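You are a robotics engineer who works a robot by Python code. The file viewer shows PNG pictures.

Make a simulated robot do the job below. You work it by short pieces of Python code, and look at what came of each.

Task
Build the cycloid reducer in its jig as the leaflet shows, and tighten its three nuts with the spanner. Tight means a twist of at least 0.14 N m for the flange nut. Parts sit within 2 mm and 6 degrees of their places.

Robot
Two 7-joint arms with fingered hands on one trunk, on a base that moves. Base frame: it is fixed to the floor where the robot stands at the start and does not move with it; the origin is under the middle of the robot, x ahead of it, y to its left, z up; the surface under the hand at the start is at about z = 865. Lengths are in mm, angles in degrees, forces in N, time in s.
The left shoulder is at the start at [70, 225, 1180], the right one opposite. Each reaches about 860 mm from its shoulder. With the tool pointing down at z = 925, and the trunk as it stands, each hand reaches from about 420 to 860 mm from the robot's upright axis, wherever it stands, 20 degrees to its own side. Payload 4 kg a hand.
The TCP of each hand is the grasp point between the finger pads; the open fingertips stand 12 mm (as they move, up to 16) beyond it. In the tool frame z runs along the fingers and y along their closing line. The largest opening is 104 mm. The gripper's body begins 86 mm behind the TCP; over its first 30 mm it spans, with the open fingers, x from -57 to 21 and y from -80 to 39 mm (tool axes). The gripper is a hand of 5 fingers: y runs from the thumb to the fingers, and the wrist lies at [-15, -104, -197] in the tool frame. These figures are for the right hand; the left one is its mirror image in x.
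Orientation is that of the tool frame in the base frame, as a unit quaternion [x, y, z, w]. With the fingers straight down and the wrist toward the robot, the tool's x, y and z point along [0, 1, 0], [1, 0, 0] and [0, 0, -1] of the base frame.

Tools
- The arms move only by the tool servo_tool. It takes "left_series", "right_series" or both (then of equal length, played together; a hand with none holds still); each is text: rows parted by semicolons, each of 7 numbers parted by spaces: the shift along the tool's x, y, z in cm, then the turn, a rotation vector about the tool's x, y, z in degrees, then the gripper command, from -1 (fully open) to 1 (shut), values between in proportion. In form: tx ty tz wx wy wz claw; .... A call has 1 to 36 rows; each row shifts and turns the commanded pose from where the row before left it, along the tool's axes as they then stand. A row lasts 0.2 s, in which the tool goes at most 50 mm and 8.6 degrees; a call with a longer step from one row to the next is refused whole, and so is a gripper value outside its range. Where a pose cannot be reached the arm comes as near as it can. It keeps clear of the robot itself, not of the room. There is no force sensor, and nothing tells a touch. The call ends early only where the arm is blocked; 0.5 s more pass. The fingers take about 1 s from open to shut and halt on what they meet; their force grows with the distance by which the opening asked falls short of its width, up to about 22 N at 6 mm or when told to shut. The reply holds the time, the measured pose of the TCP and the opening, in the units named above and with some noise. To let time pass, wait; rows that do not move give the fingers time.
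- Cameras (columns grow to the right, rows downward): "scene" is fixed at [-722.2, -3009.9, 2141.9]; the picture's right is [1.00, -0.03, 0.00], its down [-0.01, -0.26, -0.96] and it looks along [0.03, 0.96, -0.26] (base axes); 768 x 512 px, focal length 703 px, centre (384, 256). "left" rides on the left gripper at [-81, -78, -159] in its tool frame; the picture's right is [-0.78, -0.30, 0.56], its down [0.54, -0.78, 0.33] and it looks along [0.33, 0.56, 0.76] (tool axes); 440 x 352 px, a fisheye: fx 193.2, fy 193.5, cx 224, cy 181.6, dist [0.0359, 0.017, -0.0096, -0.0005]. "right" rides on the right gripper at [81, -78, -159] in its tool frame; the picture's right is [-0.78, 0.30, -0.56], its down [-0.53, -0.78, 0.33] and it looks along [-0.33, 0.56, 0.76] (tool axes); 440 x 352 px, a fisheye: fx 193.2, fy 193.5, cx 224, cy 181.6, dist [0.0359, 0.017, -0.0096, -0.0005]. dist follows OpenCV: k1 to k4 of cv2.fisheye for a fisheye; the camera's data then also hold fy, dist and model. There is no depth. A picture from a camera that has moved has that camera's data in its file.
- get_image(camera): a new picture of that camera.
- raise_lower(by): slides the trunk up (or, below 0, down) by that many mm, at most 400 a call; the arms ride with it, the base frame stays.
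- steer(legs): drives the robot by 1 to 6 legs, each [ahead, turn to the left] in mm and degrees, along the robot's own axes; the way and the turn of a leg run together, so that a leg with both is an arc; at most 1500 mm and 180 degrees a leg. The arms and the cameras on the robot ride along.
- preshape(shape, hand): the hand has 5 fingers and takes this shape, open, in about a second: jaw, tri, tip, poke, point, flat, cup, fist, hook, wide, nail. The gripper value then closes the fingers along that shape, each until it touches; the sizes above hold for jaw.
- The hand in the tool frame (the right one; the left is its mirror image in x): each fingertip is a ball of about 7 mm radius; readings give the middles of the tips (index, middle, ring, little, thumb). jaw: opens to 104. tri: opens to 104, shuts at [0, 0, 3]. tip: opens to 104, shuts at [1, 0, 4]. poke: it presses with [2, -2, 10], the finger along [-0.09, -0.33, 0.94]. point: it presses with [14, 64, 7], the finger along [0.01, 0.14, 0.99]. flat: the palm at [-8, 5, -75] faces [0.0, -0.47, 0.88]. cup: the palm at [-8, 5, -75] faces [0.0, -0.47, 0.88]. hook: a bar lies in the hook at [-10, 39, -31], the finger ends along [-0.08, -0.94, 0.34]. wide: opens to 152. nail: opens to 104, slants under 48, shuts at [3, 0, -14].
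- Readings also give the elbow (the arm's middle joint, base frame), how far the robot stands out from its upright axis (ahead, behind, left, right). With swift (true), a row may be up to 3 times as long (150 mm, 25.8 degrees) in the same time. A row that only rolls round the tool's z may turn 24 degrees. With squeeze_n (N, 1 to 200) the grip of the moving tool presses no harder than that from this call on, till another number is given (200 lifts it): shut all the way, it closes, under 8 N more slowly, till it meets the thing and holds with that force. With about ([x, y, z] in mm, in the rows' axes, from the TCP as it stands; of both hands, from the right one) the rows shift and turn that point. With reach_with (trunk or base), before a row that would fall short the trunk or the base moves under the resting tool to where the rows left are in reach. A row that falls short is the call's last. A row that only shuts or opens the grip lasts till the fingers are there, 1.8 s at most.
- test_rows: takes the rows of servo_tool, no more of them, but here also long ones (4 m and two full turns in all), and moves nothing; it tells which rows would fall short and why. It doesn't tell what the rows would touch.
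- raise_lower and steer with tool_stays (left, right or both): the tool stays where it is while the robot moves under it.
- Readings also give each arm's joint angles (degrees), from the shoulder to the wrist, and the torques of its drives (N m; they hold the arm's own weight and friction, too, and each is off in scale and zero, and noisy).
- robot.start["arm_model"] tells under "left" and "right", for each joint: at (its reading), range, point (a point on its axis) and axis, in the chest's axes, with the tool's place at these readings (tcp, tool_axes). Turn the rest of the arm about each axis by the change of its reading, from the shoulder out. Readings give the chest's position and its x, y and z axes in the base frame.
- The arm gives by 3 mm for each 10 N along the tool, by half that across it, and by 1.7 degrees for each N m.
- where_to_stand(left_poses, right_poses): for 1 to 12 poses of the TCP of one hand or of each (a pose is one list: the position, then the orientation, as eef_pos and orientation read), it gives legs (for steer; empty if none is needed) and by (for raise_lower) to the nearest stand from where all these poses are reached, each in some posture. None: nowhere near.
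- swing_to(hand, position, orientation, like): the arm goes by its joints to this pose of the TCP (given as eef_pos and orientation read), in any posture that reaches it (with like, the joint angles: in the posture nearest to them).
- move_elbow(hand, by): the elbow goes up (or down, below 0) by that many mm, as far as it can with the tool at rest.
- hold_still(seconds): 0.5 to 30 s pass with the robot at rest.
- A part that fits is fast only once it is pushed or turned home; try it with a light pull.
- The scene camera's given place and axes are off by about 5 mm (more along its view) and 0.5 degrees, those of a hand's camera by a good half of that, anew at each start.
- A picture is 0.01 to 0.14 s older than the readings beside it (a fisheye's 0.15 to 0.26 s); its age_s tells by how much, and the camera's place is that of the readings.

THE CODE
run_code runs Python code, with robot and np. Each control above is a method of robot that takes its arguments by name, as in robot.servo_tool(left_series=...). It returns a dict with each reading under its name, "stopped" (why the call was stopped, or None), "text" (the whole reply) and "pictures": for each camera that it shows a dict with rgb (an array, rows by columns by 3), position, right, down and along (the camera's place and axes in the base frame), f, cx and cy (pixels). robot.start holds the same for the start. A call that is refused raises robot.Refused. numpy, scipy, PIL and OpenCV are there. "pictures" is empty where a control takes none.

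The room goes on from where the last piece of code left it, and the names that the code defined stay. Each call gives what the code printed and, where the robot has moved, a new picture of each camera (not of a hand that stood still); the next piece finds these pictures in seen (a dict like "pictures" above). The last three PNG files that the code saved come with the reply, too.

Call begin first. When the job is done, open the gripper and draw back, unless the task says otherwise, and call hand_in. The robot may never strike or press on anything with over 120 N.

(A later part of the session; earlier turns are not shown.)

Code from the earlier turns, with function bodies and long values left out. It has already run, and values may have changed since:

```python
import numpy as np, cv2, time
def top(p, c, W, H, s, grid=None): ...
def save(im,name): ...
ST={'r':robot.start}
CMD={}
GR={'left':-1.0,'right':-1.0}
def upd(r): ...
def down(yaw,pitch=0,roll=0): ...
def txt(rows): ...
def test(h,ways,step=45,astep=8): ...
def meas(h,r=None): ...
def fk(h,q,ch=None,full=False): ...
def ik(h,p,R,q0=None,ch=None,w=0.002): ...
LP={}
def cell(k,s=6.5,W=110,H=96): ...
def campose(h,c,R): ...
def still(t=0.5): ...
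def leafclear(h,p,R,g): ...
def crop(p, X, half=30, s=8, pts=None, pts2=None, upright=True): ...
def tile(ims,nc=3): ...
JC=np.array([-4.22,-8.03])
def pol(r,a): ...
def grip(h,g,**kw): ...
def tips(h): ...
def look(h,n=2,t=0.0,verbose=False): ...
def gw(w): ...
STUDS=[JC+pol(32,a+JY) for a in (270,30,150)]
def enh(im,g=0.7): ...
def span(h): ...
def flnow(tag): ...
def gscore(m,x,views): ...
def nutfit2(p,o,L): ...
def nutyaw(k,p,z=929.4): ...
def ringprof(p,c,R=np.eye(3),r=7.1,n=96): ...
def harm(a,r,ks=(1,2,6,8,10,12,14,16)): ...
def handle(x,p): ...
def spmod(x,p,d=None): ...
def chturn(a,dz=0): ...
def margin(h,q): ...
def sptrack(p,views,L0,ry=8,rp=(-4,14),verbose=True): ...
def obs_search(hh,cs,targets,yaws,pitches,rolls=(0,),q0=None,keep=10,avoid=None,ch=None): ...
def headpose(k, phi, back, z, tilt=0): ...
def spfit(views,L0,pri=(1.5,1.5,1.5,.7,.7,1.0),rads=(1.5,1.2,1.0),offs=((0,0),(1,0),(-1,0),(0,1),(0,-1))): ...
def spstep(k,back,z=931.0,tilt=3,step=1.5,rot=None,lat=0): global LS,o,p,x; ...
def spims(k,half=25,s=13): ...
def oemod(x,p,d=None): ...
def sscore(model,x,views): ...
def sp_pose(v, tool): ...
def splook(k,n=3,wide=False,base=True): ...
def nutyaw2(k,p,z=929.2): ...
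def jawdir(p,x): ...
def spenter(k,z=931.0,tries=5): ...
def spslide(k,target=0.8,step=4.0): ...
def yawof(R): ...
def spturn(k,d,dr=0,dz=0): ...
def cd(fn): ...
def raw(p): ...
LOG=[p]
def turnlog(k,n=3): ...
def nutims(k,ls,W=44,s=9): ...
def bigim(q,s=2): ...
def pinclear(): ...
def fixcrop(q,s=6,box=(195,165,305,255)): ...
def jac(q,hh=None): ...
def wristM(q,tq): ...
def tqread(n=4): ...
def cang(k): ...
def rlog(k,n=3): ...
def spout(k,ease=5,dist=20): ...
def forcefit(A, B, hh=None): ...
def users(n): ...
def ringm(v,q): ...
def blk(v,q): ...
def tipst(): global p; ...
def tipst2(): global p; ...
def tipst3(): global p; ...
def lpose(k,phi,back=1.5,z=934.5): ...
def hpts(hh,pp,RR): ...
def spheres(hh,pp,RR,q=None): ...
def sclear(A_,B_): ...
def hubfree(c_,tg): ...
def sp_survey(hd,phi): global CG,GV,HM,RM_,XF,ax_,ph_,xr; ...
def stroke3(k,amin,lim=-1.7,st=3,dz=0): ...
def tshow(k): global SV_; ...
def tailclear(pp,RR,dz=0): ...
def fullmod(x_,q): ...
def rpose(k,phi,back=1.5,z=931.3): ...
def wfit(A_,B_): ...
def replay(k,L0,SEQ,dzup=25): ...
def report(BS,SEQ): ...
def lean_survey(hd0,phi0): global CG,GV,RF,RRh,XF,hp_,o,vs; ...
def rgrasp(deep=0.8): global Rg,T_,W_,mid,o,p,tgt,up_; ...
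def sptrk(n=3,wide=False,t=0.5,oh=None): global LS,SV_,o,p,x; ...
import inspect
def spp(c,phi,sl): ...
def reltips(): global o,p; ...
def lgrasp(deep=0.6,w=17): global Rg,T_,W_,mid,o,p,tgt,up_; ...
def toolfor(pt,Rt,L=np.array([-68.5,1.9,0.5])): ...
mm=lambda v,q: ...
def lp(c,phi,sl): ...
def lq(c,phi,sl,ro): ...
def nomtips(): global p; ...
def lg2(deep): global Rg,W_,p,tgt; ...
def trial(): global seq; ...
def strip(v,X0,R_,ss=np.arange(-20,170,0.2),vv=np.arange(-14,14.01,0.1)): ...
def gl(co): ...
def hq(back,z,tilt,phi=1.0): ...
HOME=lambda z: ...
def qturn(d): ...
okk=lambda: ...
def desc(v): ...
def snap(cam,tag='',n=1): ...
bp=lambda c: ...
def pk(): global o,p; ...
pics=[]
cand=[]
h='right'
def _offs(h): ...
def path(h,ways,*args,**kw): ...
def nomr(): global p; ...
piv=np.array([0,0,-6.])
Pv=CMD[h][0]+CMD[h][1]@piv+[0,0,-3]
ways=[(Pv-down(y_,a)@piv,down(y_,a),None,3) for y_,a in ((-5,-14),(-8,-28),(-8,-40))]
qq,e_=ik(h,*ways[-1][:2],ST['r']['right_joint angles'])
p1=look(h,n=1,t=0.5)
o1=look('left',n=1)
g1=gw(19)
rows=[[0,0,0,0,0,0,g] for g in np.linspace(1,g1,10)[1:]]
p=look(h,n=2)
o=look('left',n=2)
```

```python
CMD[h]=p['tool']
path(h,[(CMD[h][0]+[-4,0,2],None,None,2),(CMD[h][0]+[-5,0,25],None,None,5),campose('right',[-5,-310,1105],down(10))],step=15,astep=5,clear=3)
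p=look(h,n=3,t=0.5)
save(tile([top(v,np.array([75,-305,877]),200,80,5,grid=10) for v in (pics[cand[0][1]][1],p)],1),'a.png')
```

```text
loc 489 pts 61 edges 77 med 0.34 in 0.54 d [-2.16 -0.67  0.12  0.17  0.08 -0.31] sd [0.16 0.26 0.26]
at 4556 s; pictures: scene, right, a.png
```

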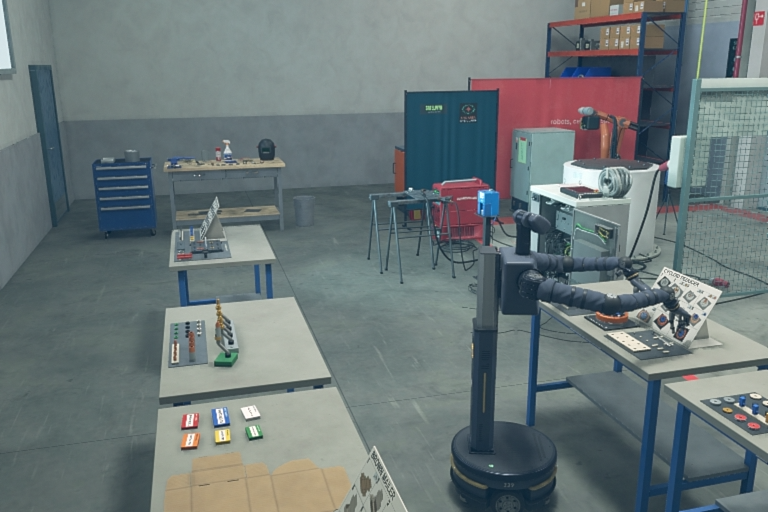

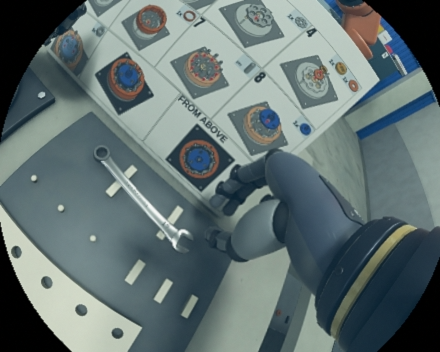

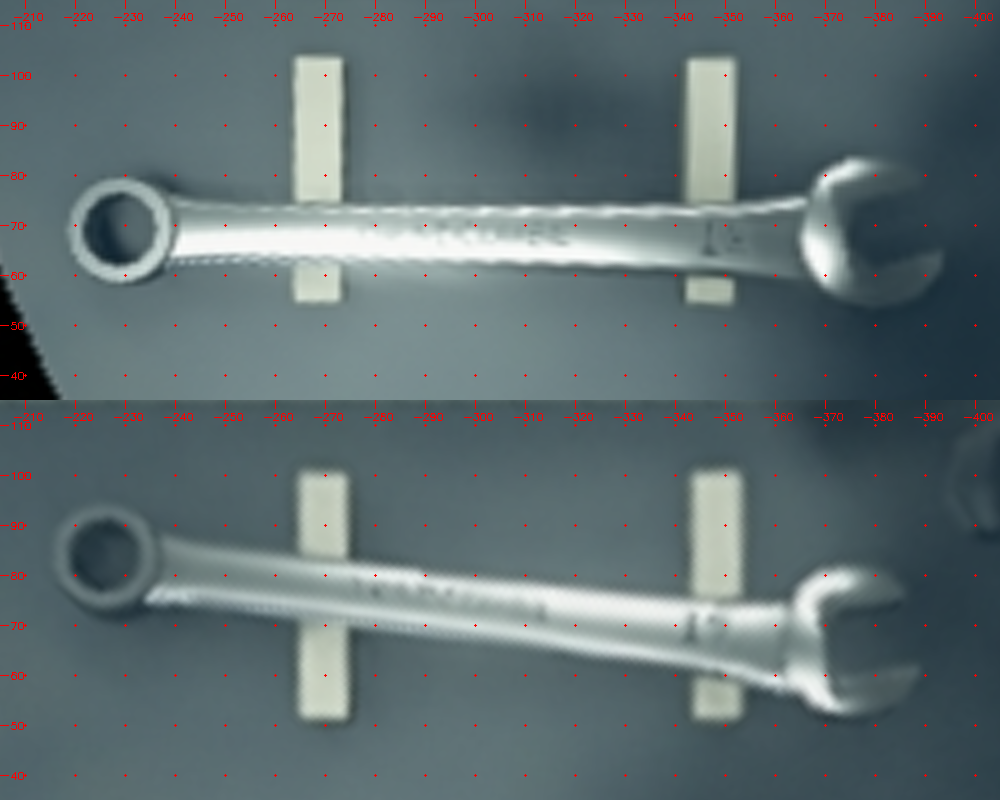

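```python
path('right',[(np.array([-30,-400,1000.]),down(10))],step=20)
h='left'; FV=[]
for cpos,R_ in (([-5,-8,1125],down(-5)),([-5,-8,1125],down(-50))):
    pp_,RR_=campose('left',cpos,R_); print(np.round(pp_),round(leafclear('left',pp_,RR_,1)),round(ik('left',pp_,RR_)[1],1))
    path('left',[([*CMD['left'][0][:2],975],None),(pp_+[0,0,5],RR_)],step=20); FV.append(look('left',n=4,t=0.5,verbose=True))
for v in FV: print([nutyaw2(k,v) for k in range(3)])
pts=np.array([[*s_,929.3] for s_ in STUDS]+[[*JC[:2],939]])
save(tile([crop(v,np.array([JC[0],JC[1],922.]),95,4.6) for v in FV],2),'a.png')
save(tile([enh(crop(v,np.array([*STUDS[k],929.]),14,16)) for v in FV for k in range(3)],3),'b.png')
```

```text
[ 80.  66. 966.] 86 0.0
loc 490 pts 52 edges 193 med 0.46 in 0.53 d [-0.41  0.25 -1.37  0.21 -0.08  0.41] sd [0.25 0.21 0.15]
[107. -16. 966.] 23 0.0
loc 491 pts 54 edges 317 med 0.15 in 0.92 d [-0.3  -0.97  0.89 -0.1   0.07  0.17] sd [0.14 0.12 0.11]
[(51.2, 3.6), (52.5, 3.0), (32.8, 3.0)]
[(55.0, 2.0), (13.0, 2.1), (2.4, 1.6)]
at 4564 s; pictures: scene, right, left, a.png, b.png
```

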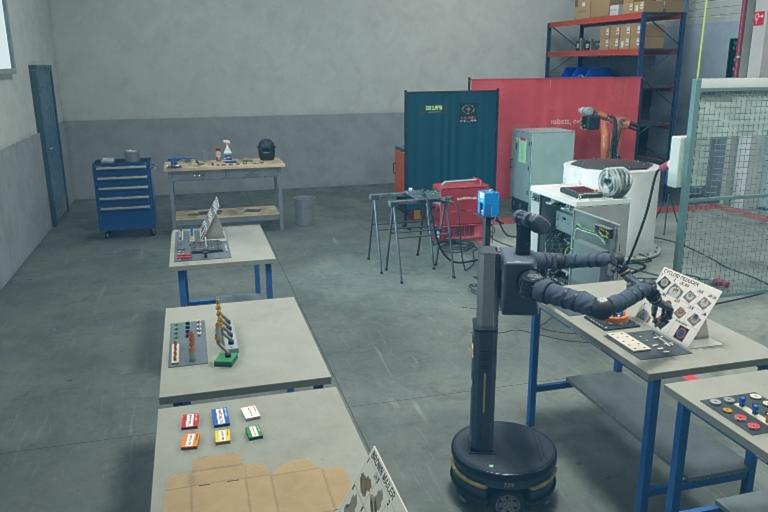

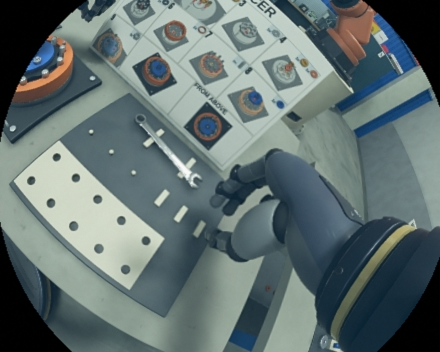

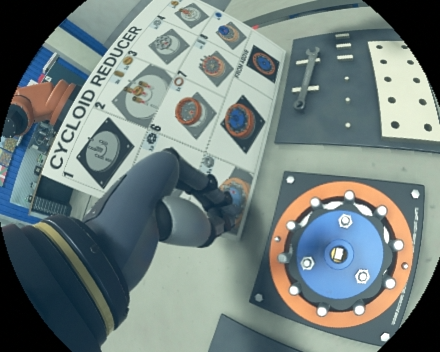

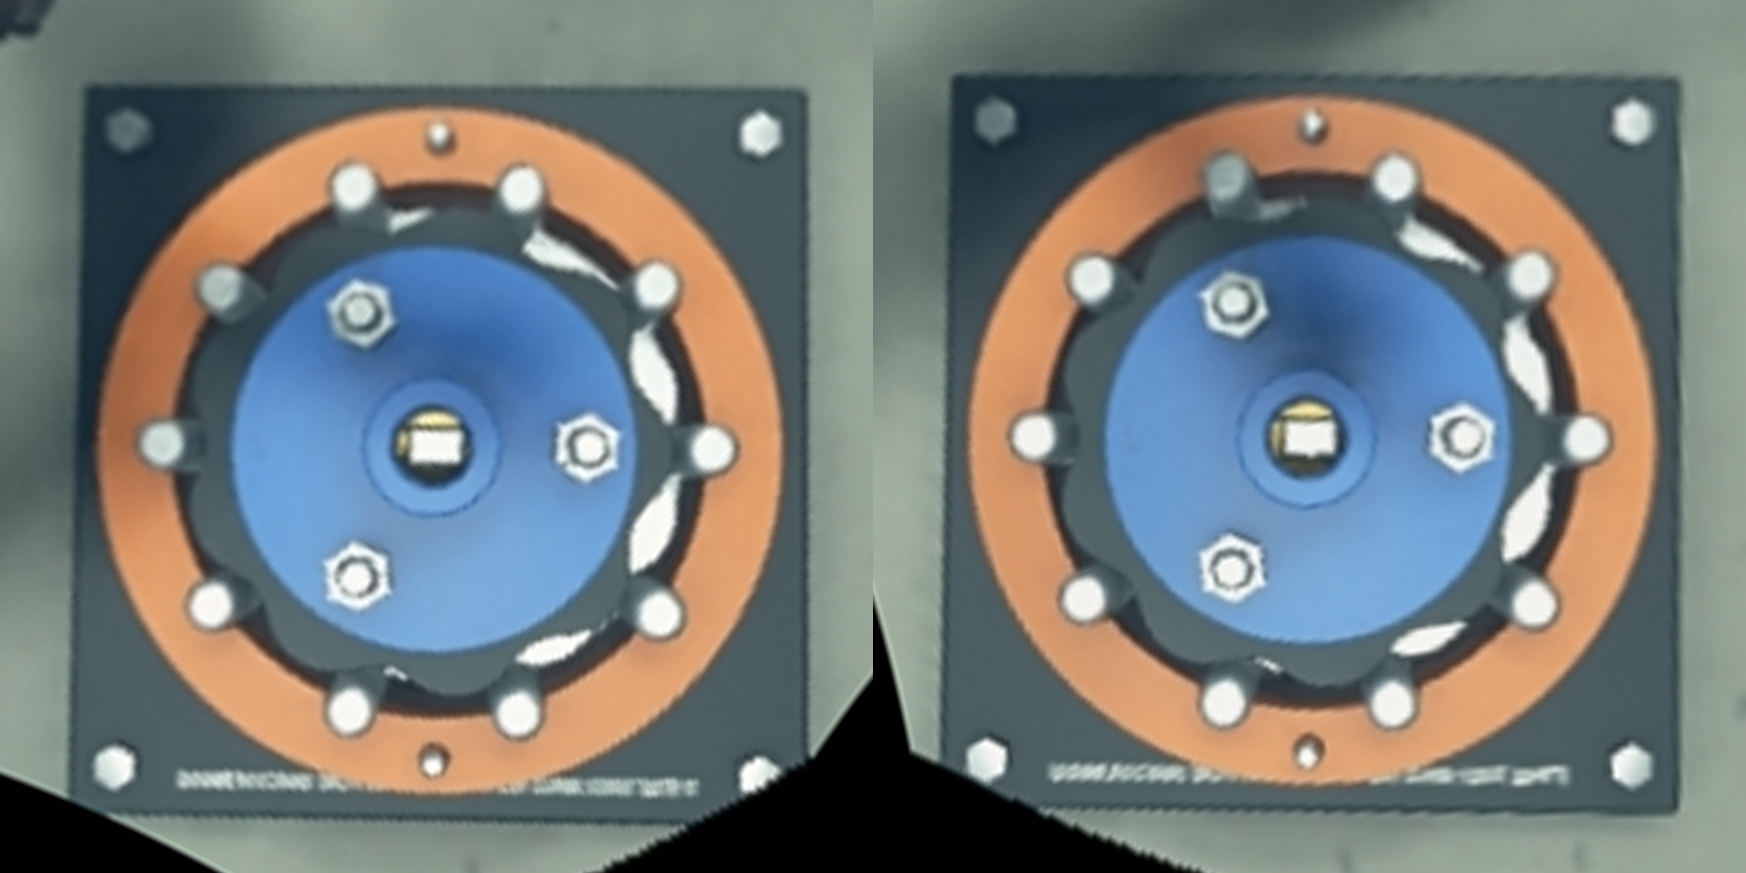

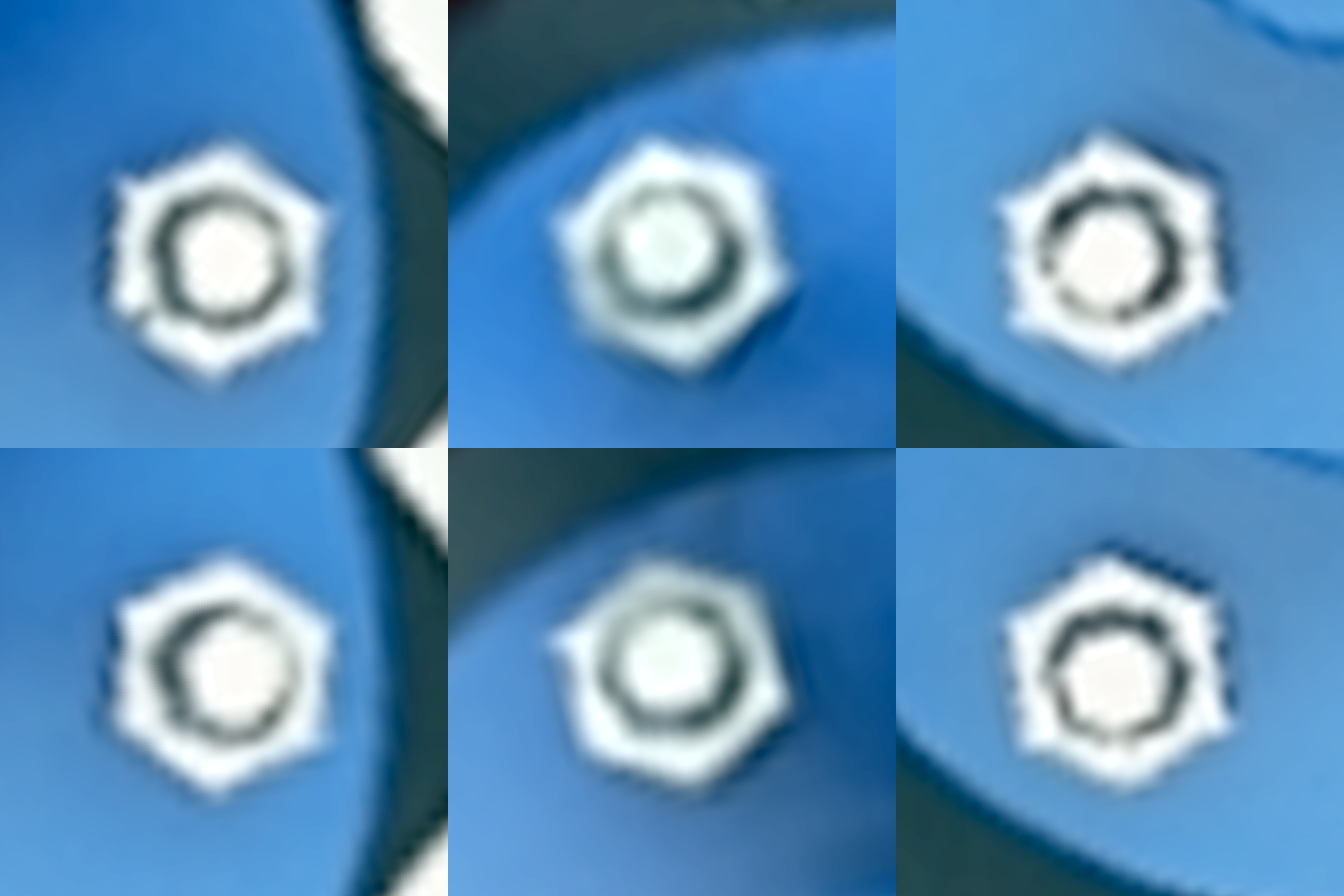

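```python
path('left',[(np.array([100,110,975.]),down(-45)),(np.array([100,110,915.]),down(-45))],step=20); vs1=look('left',n=4,t=0.5,verbose=True)
pins_=np.array([[*(np.array(JC[:2])+pol(60,18+36*i)),921.5] for i in range(10)]+[[*s_,929.3] for s_ in STUDS]+[[*JC[:2],939]])
best=min((q for q in LOG if q['cam']=='right' and 'tool' in q and (np.array([160,-335,915])-q['position'])@q['along']>0.9*np.linalg.norm(np.array([160,-335,915])-q['position']) and GR is not None),key=lambda q:np.linalg.norm(np.array([160,-335,915])-q['position']))
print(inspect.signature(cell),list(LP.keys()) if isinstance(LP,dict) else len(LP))
save(tile([crop(vs1,np.array([JC[0],JC[1],910.]),95,4.4,pts=pins_),crop(pics[cand[0][1]][1],np.array([160,-335,915.]),55,7.6)],2),'a.png')
```

```text
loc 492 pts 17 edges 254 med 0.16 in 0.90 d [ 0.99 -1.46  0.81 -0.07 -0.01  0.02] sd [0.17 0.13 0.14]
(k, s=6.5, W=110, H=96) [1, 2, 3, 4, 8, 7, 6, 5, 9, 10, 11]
at 4566 s; pictures: scene, left, a.png
```

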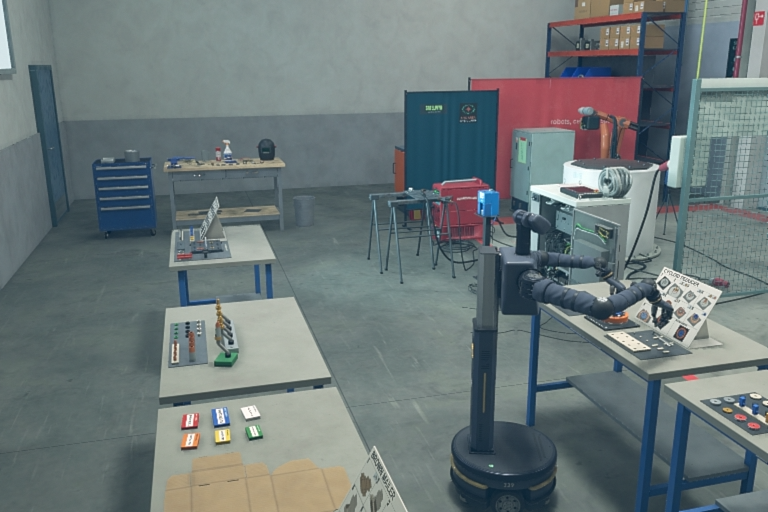

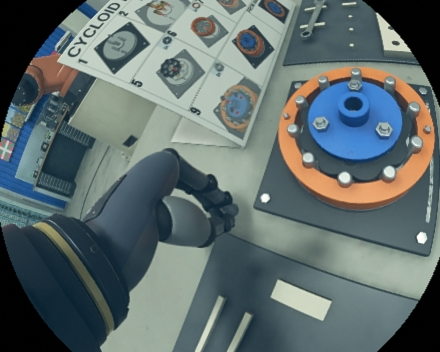

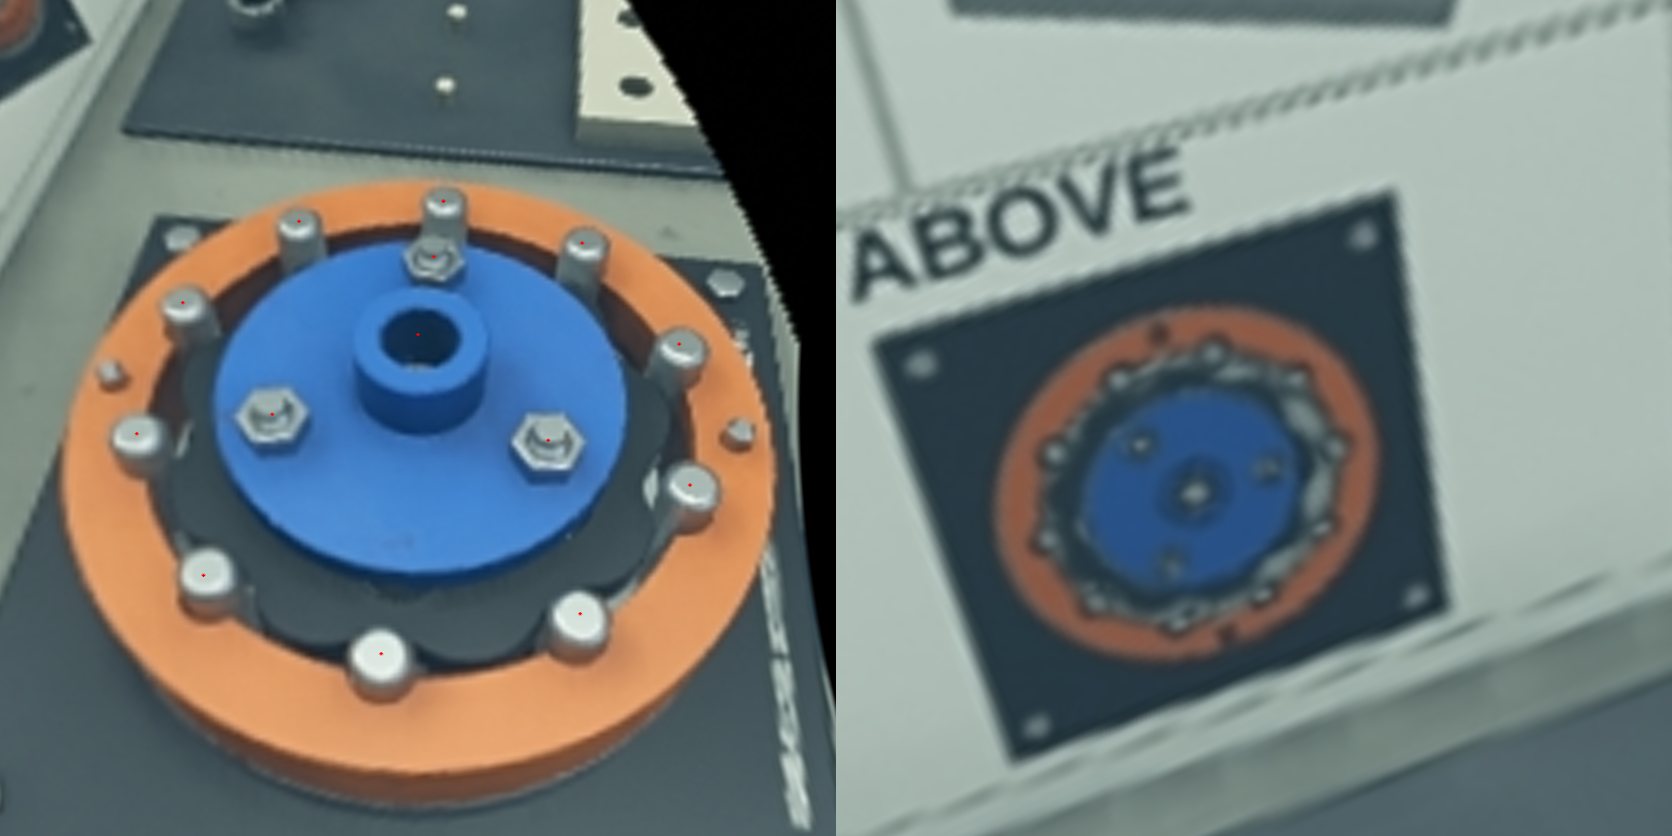

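```python
wl_=[(np.array([80,130,1020.]),down(-30)),(np.array([-40,170,1050.]),down(0))]
wr_=[(np.array([-50,-380,1050.]),down(10))]
t1=test('left',wl_); t2=test('right',wr_); print(t1[:60],'|',t2[:60])
if t1.startswith('every') and t2.startswith('every'):
    path('left',wl_,step=25); path('right',wr_,step=25)
    grip('left',-1); grip('right',-1)
still(3)
r=ST['r']; print(r['left_opening'],r['right_opening'],np.round(meas('left')[0]),np.round(meas('right')[0]))
a1=look('left',n=3); a2=look('right',n=3)
save(tile([crop(a1,np.array([JC[0],JC[1],910.]),120,3.2),crop(a2,np.array([40,-290,875.]),150,2.56)],2),'a.png')
```

```text
every row is in reach
left fingertips at the last pose, as n | every row is in reach
right fingertips at the last pose, as 
97.2 96.1 [ -43.  170. 1049.] [ -47. -379. 1048.]
loc 493 pts 42 edges 279 med 0.34 in 0.69 d [ 0.56 -0.63 -0.42 -0.12 -0.11  0.34] sd [0.32 0.33 0.29]
at 4586 s; pictures: scene, right, left, a.png
```

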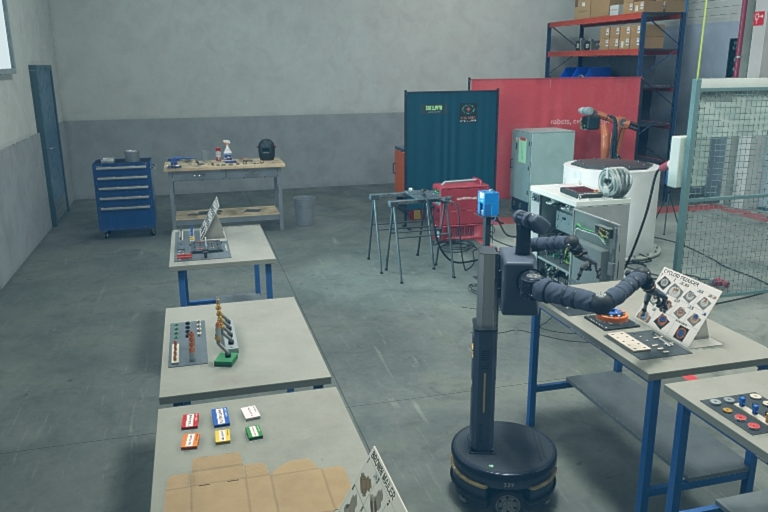

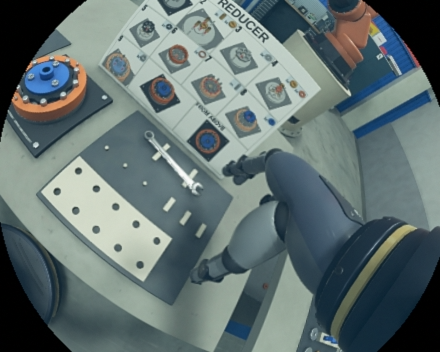

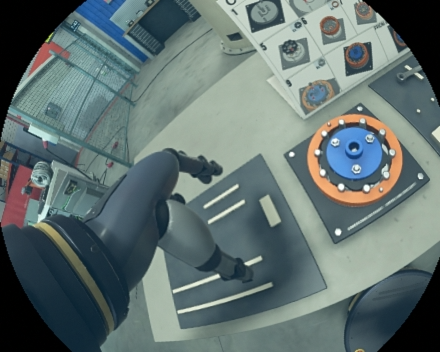

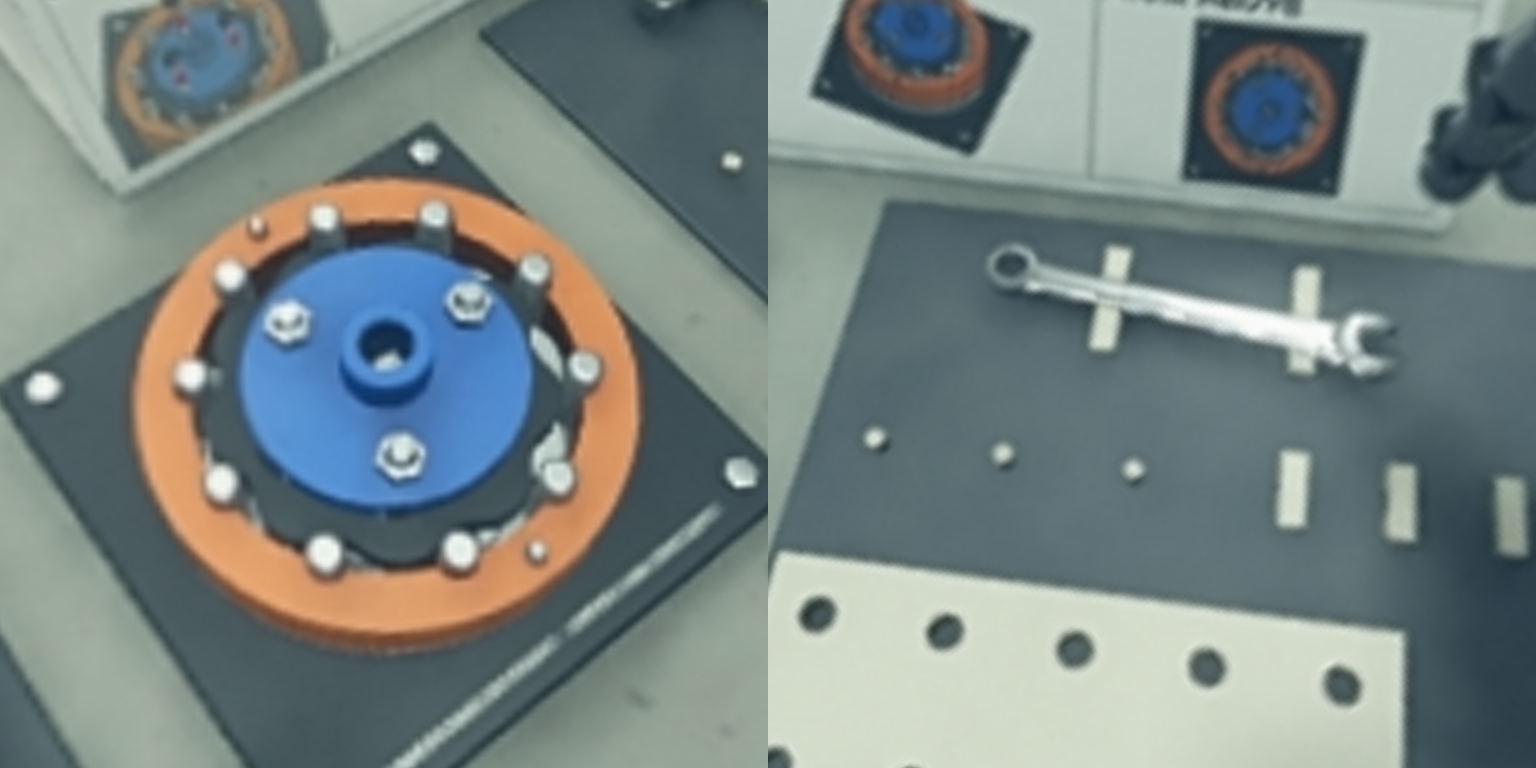

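Request:
hand_in()

```text
Handed in.
```

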